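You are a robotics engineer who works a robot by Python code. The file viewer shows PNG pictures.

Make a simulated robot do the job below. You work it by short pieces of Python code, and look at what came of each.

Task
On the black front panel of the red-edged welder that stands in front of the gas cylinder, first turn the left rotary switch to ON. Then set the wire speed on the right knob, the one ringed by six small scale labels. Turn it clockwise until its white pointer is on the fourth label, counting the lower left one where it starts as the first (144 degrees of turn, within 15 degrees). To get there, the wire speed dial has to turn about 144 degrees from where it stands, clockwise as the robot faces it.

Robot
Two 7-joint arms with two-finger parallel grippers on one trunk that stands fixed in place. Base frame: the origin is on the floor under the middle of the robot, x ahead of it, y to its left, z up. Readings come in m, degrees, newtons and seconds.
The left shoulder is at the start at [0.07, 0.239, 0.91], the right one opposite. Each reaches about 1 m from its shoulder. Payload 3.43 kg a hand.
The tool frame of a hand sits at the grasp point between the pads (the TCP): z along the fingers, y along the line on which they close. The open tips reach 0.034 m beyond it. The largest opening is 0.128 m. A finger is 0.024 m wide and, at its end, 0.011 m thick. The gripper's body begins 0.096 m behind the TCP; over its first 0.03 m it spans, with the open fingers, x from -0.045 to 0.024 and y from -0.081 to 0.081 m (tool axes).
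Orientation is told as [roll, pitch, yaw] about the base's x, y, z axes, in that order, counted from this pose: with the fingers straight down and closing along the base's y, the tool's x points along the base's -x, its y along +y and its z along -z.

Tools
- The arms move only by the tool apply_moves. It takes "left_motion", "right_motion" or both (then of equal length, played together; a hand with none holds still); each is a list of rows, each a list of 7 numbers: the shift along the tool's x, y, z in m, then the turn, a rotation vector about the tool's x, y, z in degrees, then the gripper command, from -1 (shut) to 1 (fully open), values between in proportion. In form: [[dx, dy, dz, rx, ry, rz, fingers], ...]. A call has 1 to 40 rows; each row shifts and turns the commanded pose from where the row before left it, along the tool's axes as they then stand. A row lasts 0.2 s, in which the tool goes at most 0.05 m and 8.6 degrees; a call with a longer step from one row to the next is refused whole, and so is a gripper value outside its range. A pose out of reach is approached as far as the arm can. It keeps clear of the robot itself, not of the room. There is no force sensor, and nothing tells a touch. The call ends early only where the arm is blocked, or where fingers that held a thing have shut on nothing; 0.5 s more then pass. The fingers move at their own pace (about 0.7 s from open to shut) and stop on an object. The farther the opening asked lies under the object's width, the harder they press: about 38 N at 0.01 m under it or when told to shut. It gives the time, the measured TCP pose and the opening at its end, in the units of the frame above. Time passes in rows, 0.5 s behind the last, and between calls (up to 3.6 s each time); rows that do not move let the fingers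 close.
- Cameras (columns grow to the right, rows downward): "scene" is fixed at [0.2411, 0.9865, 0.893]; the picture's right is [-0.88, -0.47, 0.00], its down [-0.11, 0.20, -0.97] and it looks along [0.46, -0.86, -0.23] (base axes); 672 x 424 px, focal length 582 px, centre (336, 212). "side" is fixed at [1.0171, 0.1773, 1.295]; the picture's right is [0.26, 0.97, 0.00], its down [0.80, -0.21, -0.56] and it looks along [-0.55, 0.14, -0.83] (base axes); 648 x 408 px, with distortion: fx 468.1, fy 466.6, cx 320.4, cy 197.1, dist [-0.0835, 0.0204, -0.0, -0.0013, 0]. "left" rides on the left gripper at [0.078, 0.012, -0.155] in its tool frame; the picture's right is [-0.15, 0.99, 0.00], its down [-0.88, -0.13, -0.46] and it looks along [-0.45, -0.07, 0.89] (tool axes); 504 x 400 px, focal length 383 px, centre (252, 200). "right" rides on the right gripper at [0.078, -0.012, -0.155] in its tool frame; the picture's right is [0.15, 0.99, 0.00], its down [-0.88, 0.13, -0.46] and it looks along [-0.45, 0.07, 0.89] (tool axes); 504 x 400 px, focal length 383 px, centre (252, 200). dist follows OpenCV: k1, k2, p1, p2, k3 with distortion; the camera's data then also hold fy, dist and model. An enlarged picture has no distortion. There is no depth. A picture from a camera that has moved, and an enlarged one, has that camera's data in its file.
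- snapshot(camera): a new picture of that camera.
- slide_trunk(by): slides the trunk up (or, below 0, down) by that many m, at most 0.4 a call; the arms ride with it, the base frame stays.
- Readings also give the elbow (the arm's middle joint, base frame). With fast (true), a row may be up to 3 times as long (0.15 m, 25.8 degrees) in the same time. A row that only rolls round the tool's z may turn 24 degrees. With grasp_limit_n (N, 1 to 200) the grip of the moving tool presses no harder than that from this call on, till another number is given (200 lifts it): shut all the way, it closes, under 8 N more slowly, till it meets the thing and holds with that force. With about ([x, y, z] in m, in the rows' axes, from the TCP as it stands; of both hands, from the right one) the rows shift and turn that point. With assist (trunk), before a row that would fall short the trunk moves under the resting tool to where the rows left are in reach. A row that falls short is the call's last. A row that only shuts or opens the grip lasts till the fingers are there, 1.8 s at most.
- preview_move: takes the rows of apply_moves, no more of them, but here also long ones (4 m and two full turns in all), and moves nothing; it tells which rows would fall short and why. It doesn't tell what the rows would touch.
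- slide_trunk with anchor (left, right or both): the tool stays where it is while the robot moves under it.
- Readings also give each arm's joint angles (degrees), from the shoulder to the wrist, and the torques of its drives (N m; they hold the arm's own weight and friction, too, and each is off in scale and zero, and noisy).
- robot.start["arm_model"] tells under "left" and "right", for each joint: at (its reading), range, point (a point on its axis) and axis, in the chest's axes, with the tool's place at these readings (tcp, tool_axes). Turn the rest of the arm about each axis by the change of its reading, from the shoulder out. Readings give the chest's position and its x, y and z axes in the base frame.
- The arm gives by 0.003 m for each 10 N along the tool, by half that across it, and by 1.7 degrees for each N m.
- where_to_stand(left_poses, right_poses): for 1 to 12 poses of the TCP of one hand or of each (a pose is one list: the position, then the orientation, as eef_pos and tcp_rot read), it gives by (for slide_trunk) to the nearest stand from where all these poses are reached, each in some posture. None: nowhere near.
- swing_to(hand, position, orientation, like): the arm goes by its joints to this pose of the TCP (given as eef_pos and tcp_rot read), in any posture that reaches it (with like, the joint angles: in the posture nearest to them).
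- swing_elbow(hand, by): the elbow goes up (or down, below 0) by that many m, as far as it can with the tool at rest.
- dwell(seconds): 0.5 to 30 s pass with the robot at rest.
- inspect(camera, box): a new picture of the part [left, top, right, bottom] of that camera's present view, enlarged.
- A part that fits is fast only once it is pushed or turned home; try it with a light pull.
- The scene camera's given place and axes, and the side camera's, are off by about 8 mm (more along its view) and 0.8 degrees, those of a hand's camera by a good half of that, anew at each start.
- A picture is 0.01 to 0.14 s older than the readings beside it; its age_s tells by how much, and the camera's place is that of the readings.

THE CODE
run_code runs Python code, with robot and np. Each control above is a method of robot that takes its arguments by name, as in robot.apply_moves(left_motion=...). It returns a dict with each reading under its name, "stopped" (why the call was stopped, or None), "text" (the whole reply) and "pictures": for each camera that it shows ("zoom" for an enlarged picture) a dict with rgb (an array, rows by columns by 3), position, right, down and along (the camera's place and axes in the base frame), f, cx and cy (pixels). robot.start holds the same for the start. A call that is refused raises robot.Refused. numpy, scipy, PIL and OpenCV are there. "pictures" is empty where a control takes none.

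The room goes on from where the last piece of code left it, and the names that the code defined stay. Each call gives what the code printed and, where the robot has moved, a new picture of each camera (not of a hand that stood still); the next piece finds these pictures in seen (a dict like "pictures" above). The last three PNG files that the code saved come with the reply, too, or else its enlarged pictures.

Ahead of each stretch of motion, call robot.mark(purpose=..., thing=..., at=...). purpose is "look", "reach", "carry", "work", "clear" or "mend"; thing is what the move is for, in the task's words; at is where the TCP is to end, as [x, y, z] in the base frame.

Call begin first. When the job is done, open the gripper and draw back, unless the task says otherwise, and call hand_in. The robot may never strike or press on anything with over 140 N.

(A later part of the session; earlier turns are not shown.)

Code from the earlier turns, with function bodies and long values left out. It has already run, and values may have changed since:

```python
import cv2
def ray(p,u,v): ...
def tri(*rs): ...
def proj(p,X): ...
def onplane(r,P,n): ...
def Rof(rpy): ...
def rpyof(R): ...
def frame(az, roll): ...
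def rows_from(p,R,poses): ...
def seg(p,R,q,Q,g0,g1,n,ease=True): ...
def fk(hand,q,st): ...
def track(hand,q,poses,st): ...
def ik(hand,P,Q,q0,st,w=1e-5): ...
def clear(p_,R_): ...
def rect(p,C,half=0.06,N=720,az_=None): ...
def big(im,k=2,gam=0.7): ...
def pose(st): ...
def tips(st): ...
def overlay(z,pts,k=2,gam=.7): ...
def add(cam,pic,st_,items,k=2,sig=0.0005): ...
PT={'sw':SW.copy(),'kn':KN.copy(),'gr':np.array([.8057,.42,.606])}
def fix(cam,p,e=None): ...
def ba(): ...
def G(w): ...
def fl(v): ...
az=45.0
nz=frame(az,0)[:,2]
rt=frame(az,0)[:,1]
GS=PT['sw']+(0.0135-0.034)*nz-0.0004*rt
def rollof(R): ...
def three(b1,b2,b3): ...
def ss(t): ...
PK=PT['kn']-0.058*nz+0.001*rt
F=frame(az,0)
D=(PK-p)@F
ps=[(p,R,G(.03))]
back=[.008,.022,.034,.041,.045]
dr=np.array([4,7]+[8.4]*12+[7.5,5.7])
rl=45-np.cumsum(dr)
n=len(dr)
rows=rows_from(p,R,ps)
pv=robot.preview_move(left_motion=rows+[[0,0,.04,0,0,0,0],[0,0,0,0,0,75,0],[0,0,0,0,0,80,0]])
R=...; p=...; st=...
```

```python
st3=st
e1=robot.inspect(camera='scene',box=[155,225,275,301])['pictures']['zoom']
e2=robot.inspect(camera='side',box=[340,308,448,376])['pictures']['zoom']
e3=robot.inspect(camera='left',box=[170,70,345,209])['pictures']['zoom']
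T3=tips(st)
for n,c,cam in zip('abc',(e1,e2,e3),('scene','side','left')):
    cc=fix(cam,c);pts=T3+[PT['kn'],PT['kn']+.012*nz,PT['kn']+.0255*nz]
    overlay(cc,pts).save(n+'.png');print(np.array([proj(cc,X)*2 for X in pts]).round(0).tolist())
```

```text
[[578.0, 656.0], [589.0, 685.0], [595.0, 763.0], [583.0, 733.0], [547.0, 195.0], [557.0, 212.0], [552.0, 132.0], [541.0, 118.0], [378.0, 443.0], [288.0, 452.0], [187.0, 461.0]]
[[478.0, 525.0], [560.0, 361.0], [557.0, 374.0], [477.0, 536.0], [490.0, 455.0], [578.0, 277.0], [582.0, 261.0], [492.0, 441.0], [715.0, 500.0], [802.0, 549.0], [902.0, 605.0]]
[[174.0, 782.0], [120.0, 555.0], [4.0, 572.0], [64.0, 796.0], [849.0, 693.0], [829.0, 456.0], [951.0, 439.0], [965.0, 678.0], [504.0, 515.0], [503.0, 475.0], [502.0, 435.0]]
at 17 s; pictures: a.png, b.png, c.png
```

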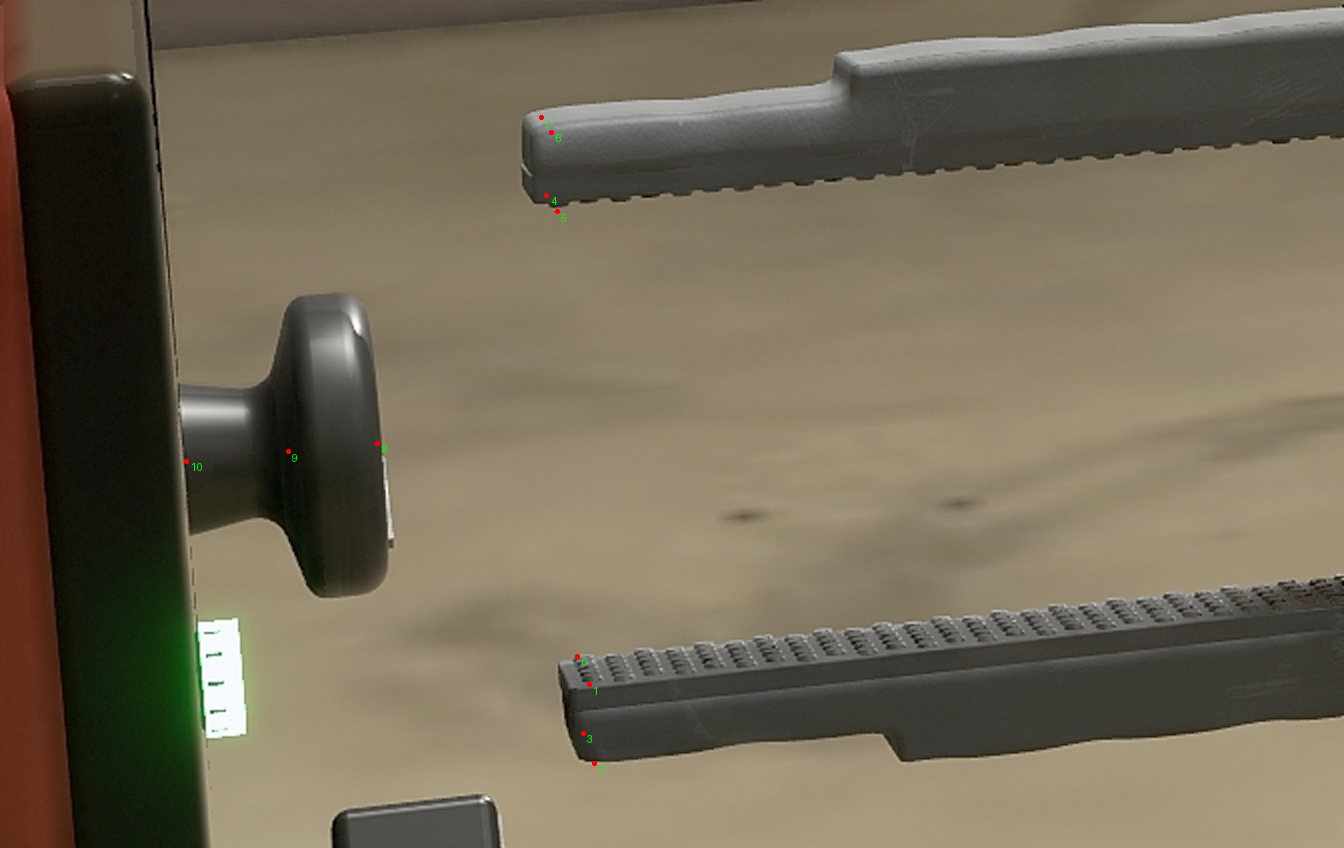

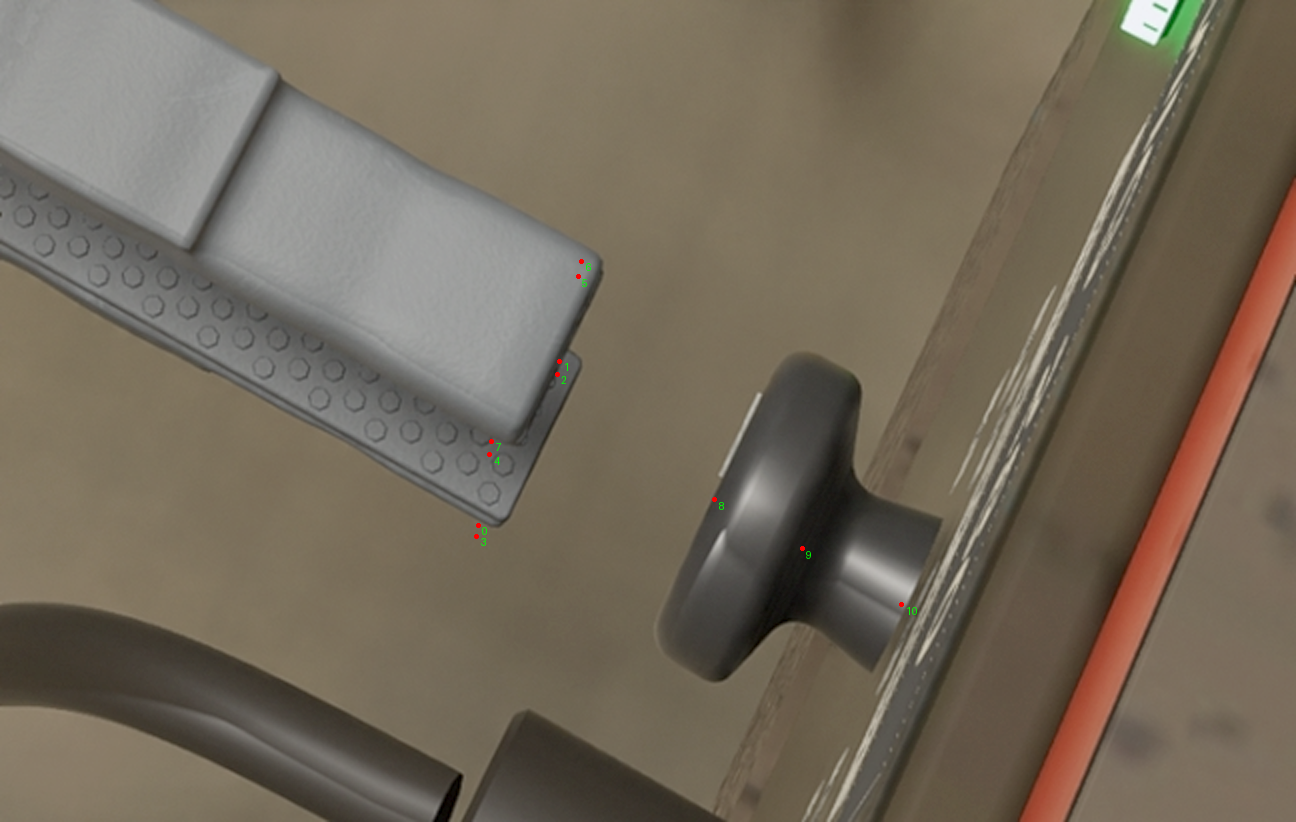

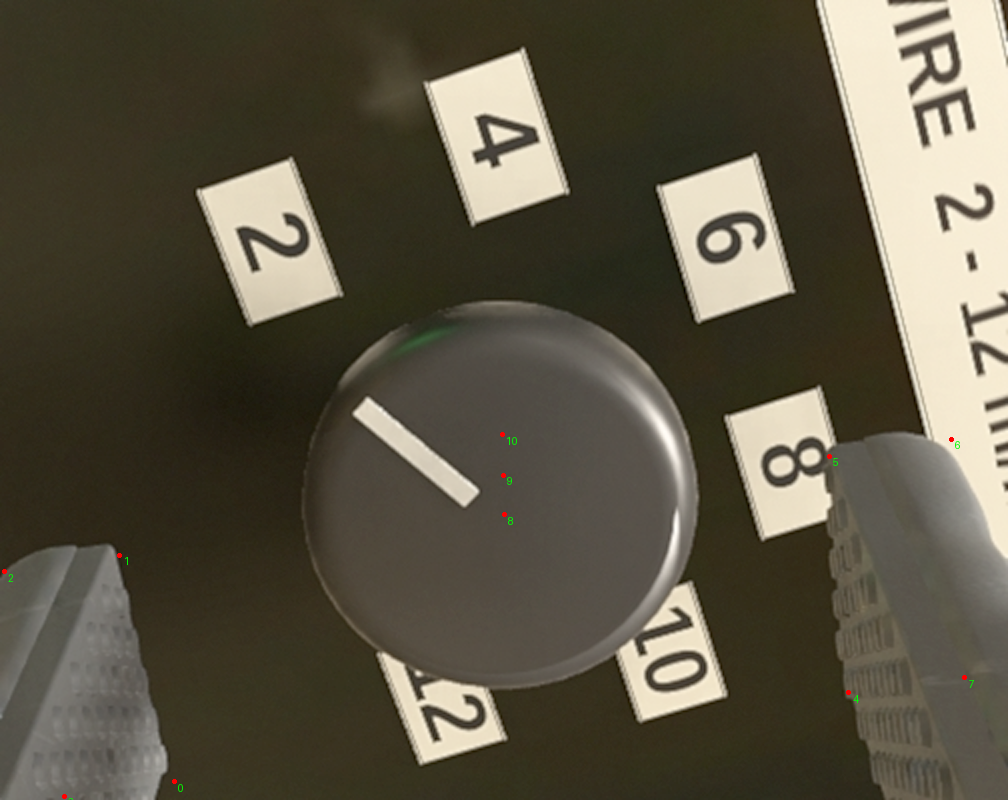

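```python
def pointer(z,C,half=.03):
    im=rect(fix('left',z),C,half,600).astype(float).mean(2)
    yy,xx=np.mgrid[:600,:600];m=(np.hypot(xx-300,yy-300)<185)
    th=(np.median(im[m])+np.percentile(im[m],99))/2
    n,lab,s,c=cv2.connectedComponentsWithStats(((im>th)&m).astype('u1'));i=1+np.argmax(s[1:,4])
    P=np.c_[xx[lab==i],yy[lab==i]].astype(float);d=np.linalg.svd(P-P.mean(0),full_matrices=False)[2][0]
    if d@(P.mean(0)-300)<0:d=-d
    return np.degrees(np.arctan2(d[0],-d[1])),s[i,4]
print('pointer before',pointer(e3,PT['kn']))
p,R=pose(st)
GK=p+F@np.array([.002,0,.039])
rows=rows_from(p,R,seg(p,R,GK,frame(az,-80),G(.066),G(.054),5))+[[0,0,0,0,0,0,-1]]
robot.mark(purpose='reach',thing='wire speed knob',at=fl(GK))
st=robot.apply_moves(left_motion=rows,grasp_limit_n=30);print(st['text'])
p,R=pose(st);print((p-GK)@F,rollof(R),R[:,2]@F)
zs=three([155,225,275,301],[340,308,448,376],[170,70,345,209])
print('pointer gripped',pointer(zs[2],PT['kn']))
```

```text
pointer before (np.float64(-119.81498795578648), np.int32(3604))
time: 19.1
left_eef_pos: [0.8378, 0.3293, 0.6004]
left_tcp_rot: [90.1, 10.0, -44.8]
left_opening: 0.0413
left_joint angles: [46.7, 17.7, -55.4, 66.8, -44.7, -82.0, -7.7]
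left_joint torques: [19.24, 1.74, 5.96, 3.76, -0.64, -0.07, -0.11]
left_elbow: [0.3861, 0.3414, 0.6361]
right_eef_pos: [0.6663, 0.0901, 0.8018]
right_tcp_rot: [-0.1, 0.1, 0.0]
right_opening: 0.128
right_joint angles: [95.1, -2.3, -75.4, 62.2, -92.4, 105.1, -115.2]
right_joint torques: [27.95, 0.1, 8.93, -0.73, -0.2, 0.0, 0.1]
right_elbow: [0.4935, -0.1916, 0.9582]
left joints allow a turn about the tool's z of: [210.0, -190.0]
trunk travel left (down, up): [-0.39, 0.55]
chest position: [0.0048, -0.0007, 0.9099]
chest axes: [[1.0, 0.0, -0.0048], [0.0, 1.0, -0.0009], [0.0048, 0.0009, 1.0]]
[ 0.0014 -0.0004  0.0006] -79.9999403059318 [ 0.0017 -0.0032  1.    ]
pointer gripped (np.float64(-119.39491286142294), np.int32(3277))
at 19 s; pictures: scene, left, side, a.png, b.png, c.png
```

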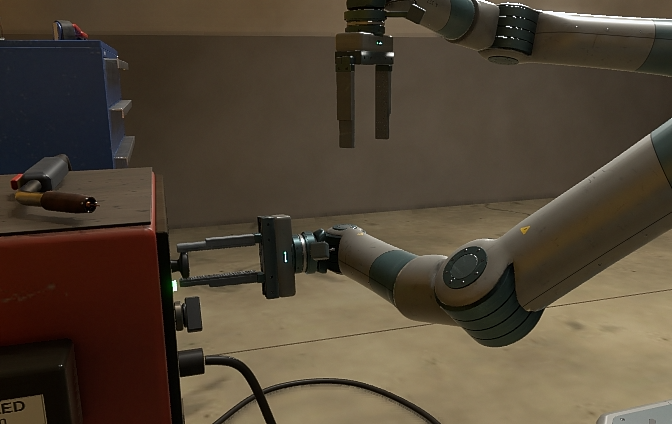

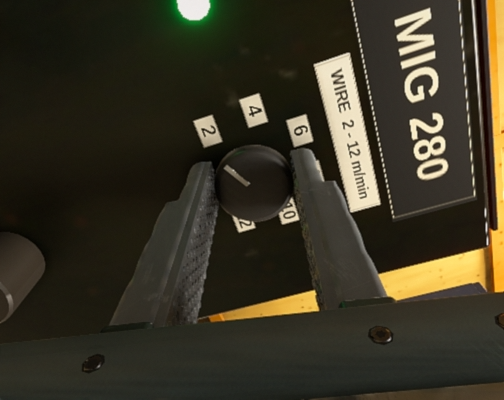

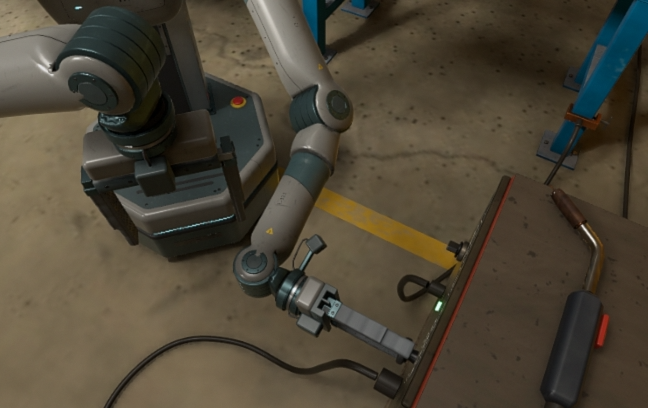

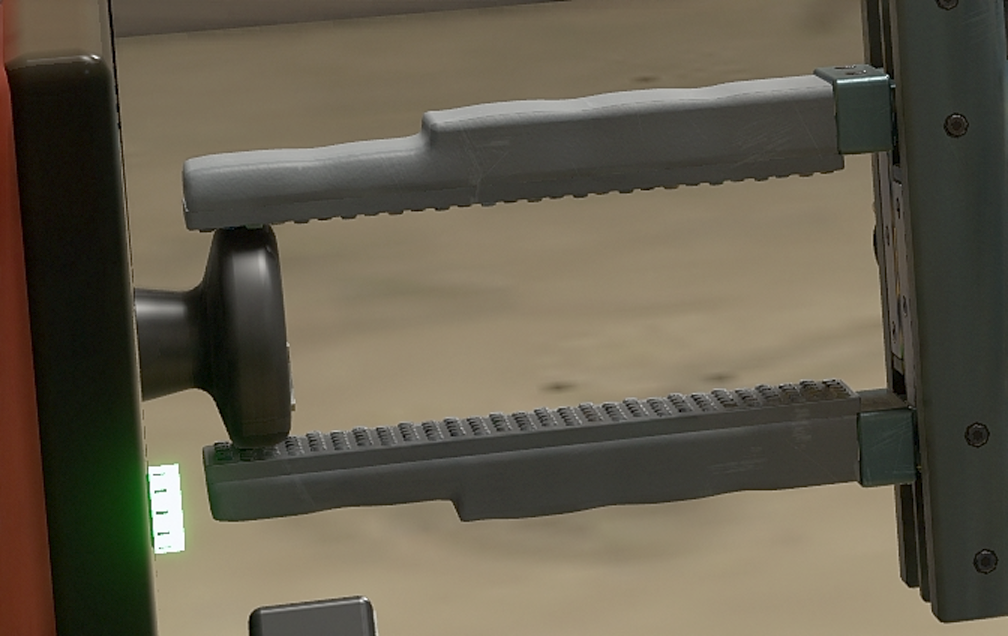

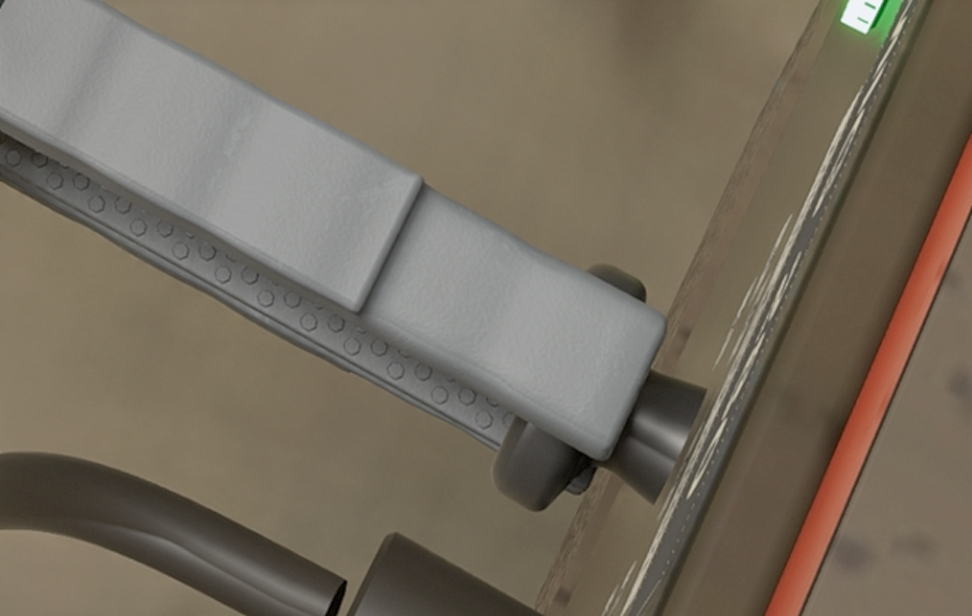

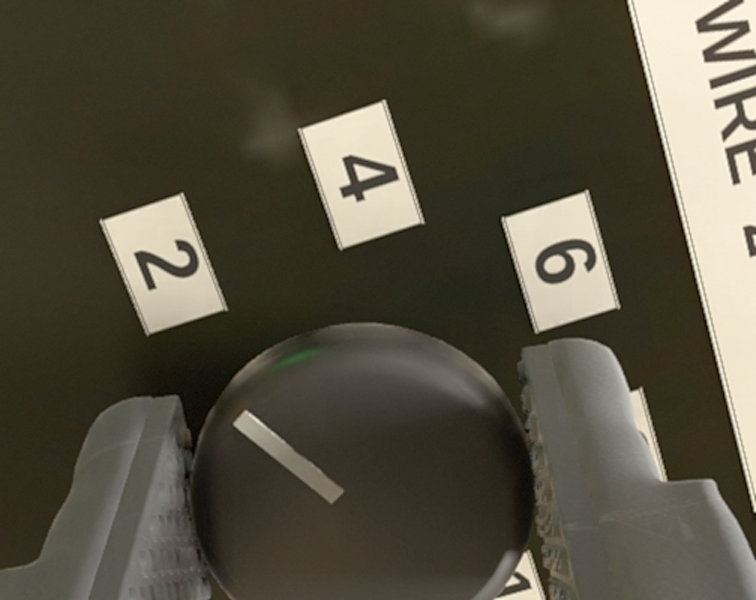

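```python
ds=(6,11,14,15,15,15,15,15,15,12,8,3);assert sum(ds)==144
rows=[[0,0,0,0,0,d,-1] for d in ds]
pv=robot.preview_move(left_motion=rows);print(pv['text'])
if pv['text'].startswith('every row'):
    robot.mark(purpose='work',thing='wire speed knob',at=fl(GK))
    st=robot.apply_moves(left_motion=rows);print(st['text'])
    p,R=pose(st);print((p-GK)@F,rollof(R),R[:,2]@F)
    z=robot.inspect(camera='left',box=[160,85,350,236])['pictures']['zoom']
    print('pointer',pointer(z,PT['kn']))
    big(rect(fix('left',z),PT['kn'],.06),1).save('a.png')
```

```text
every row is in reach
time: 22.0
left_eef_pos: [0.8377, 0.3285, 0.6006]
left_tcp_rot: [-90.1, 25.9, 134.6]
left_opening: 0.0413
left_joint angles: [61.9, 22.7, -87.8, 67.2, -20.9, -92.1, -136.2]
left_joint torques: [21.25, 4.0, 7.64, 0.83, -0.26, -0.95, -0.21]
left_elbow: [0.4284, 0.3741, 0.718]
right_eef_pos: [0.6664, 0.0901, 0.8017]
right_tcp_rot: [-0.1, 0.1, 0.0]
right_opening: 0.128
right_joint angles: [95.2, -2.3, -75.4, 62.1, -92.3, 105.2, -115.2]
right_joint torques: [28.63, 0.47, 9.05, 0.1, -0.07, 0.04, 0.09]
right_elbow: [0.4935, -0.1916, 0.9582]
left joints allow a turn about the tool's z of: [70.0, -330.0]
trunk travel left (down, up): [-0.39, 0.55]
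chest position: [0.0057, -0.0003, 0.9088]
chest axes: [[1.0, -0.0001, -0.0053], [0.0001, 1.0, -0.0008], [0.0053, 0.0008, 1.0]]
[ 0.0016  0.0001 -0.    ] 64.09945135979987 [0.0016 0.0062 1.    ]
pointer (np.float64(24.47833996365377), np.int32(2588))
at 22 s; pictures: scene, left, side, a.png
```

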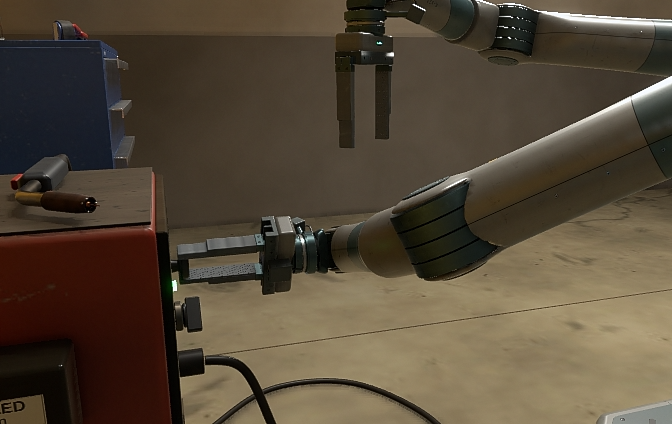

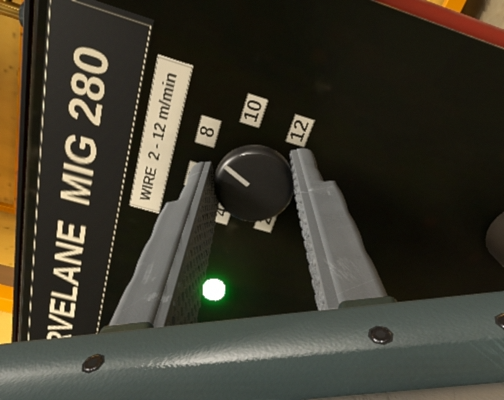

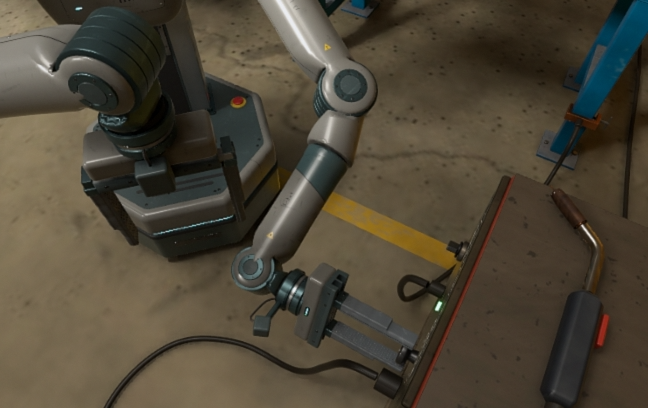

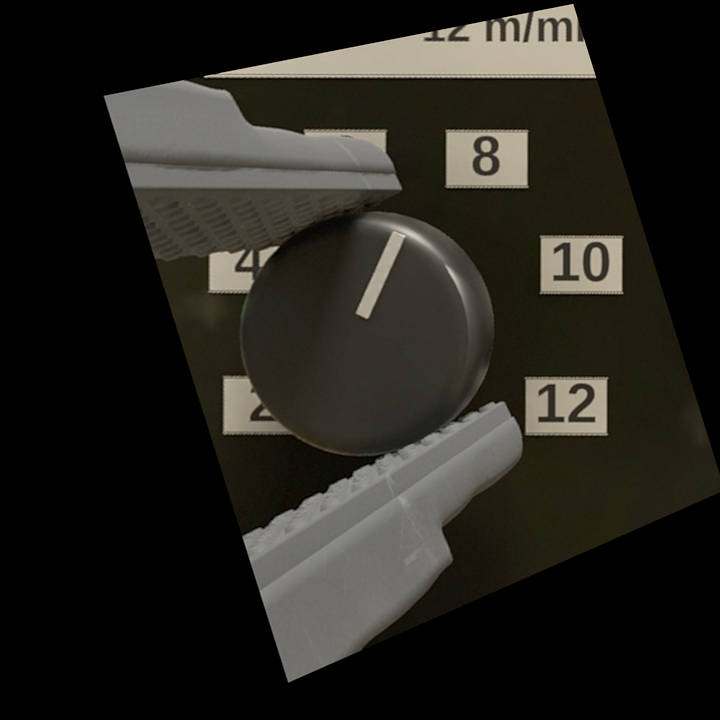

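```python
rows=[[0,0,0,0,0,0,G(.062)]]+[[0,0,-d,0,0,0,G(w)] for d,w in zip((.01,.022,.032,.034,.028,.014),(.075,.09,.105,.12,.128,.128))]
pv=robot.preview_move(left_motion=rows);print(pv['text'])
if pv['text'].startswith('every row'):
    robot.mark(purpose='clear',thing='wire speed knob',at=fl(p-.14*nz))
    st=robot.apply_moves(left_motion=rows);print(st['text'])
    Lf=robot.snapshot(camera='left')['pictures']['left']
    u,v=proj(fix('left',Lf),PT['kn'])
    z=robot.inspect(camera='left',box=[int(u-63),int(v-50),int(u+63),int(v+50)])['pictures']['zoom']
    print('pointer',pointer(z,PT['kn']))
    big(rect(fix('left',z),PT['kn'],.06),1).save('a.png')
    big(rect(fix('left',Lf),PT['sw']+.1*rt,.17),1).save('b.png')
    big(robot.inspect(camera='scene',box=[165,270,285,346])['pictures']['zoom']['rgb'],1.5).save('c.png')
```

```text
every row is in reach
time: 24.3
left_eef_pos: [0.738, 0.2292, 0.6012]
left_tcp_rot: [-90.2, 26.2, 134.8]
left_opening: 0.1281
left_joint angles: [58.8, 19.9, -90.6, 85.3, -23.5, -113.2, -139.7]
left_joint torques: [18.67, 0.1, 7.73, 1.64, -0.96, -0.36, -0.31]
left_elbow: [0.4234, 0.3544, 0.6956]
right_eef_pos: [0.6663, 0.0901, 0.8017]
right_tcp_rot: [-0.1, 0.1, 0.0]
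right_opening: 0.128
right_joint angles: [95.1, -2.3, -75.4, 62.1, -92.4, 105.1, -115.2]
right_joint torques: [28.33, 0.53, 8.97, 0.09, -0.1, 0.12, 0.0]
right_elbow: [0.4935, -0.1916, 0.9582]
left joints allow a turn about the tool's z of: [40.0, -340.0]
trunk travel left (down, up): [-0.39, 0.55]
chest position: [0.0045, 0.0011, 0.9099]
chest axes: [[1.0, 0.0, -0.0048], [-0.0001, 1.0, -0.0008], [0.0048, 0.0008, 1.0]]
pointer (np.float64(24.409210722052563), np.int32(2947))
at 24 s; pictures: scene, left, side, a.png, b.png, c.png
```

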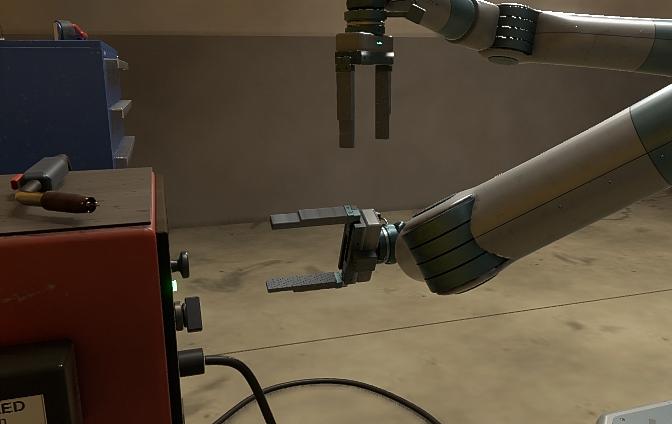

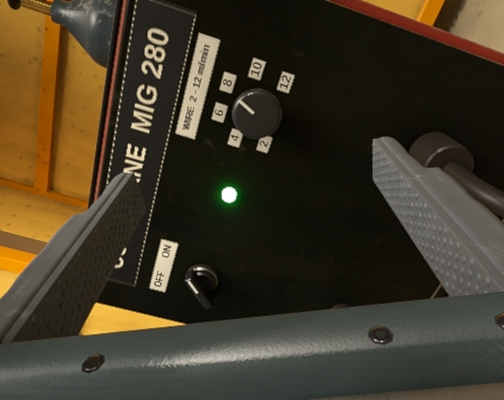

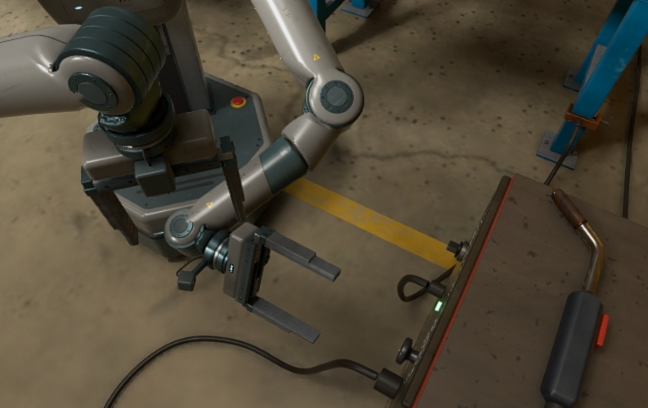

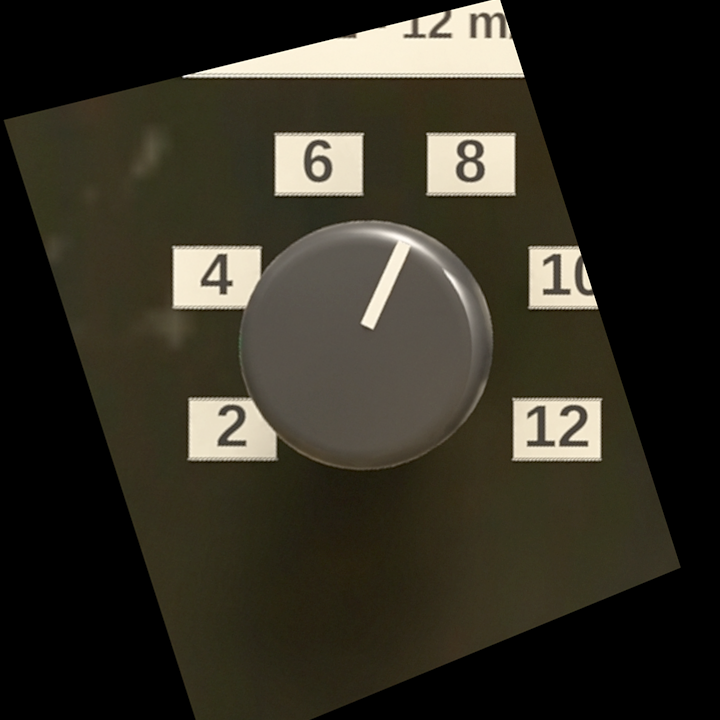

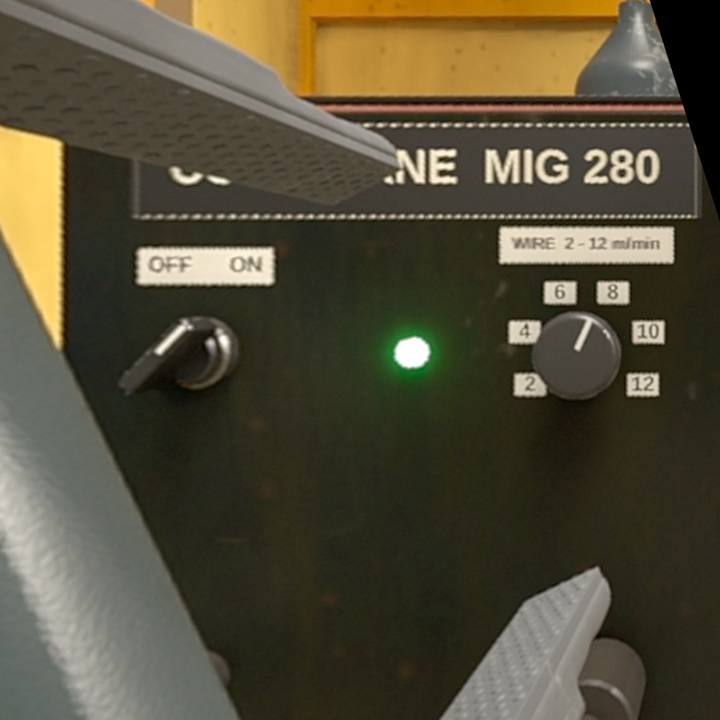

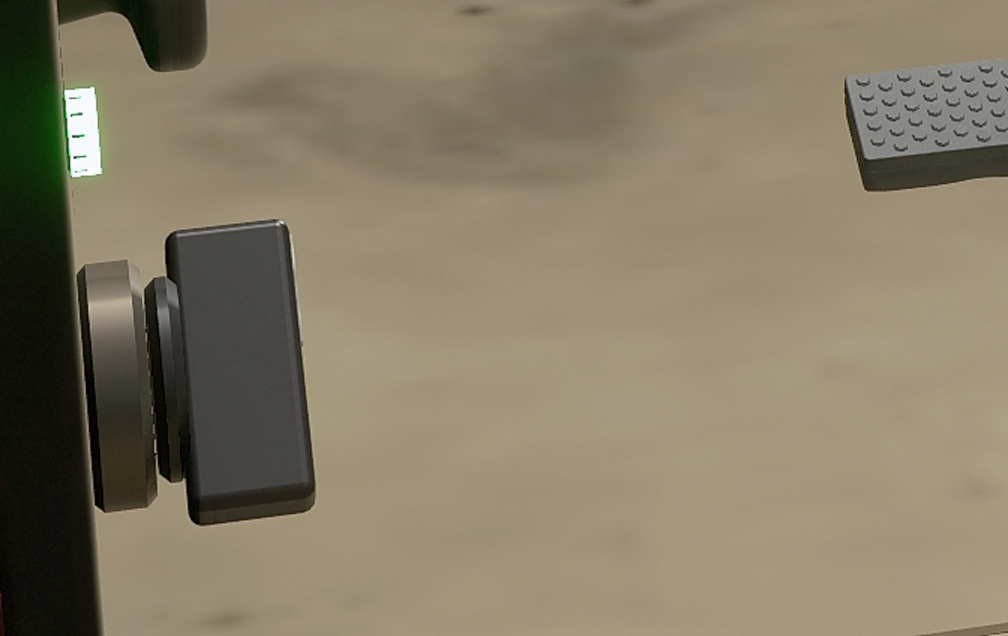

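Request:
hand_in()

```text
Handed in.
```

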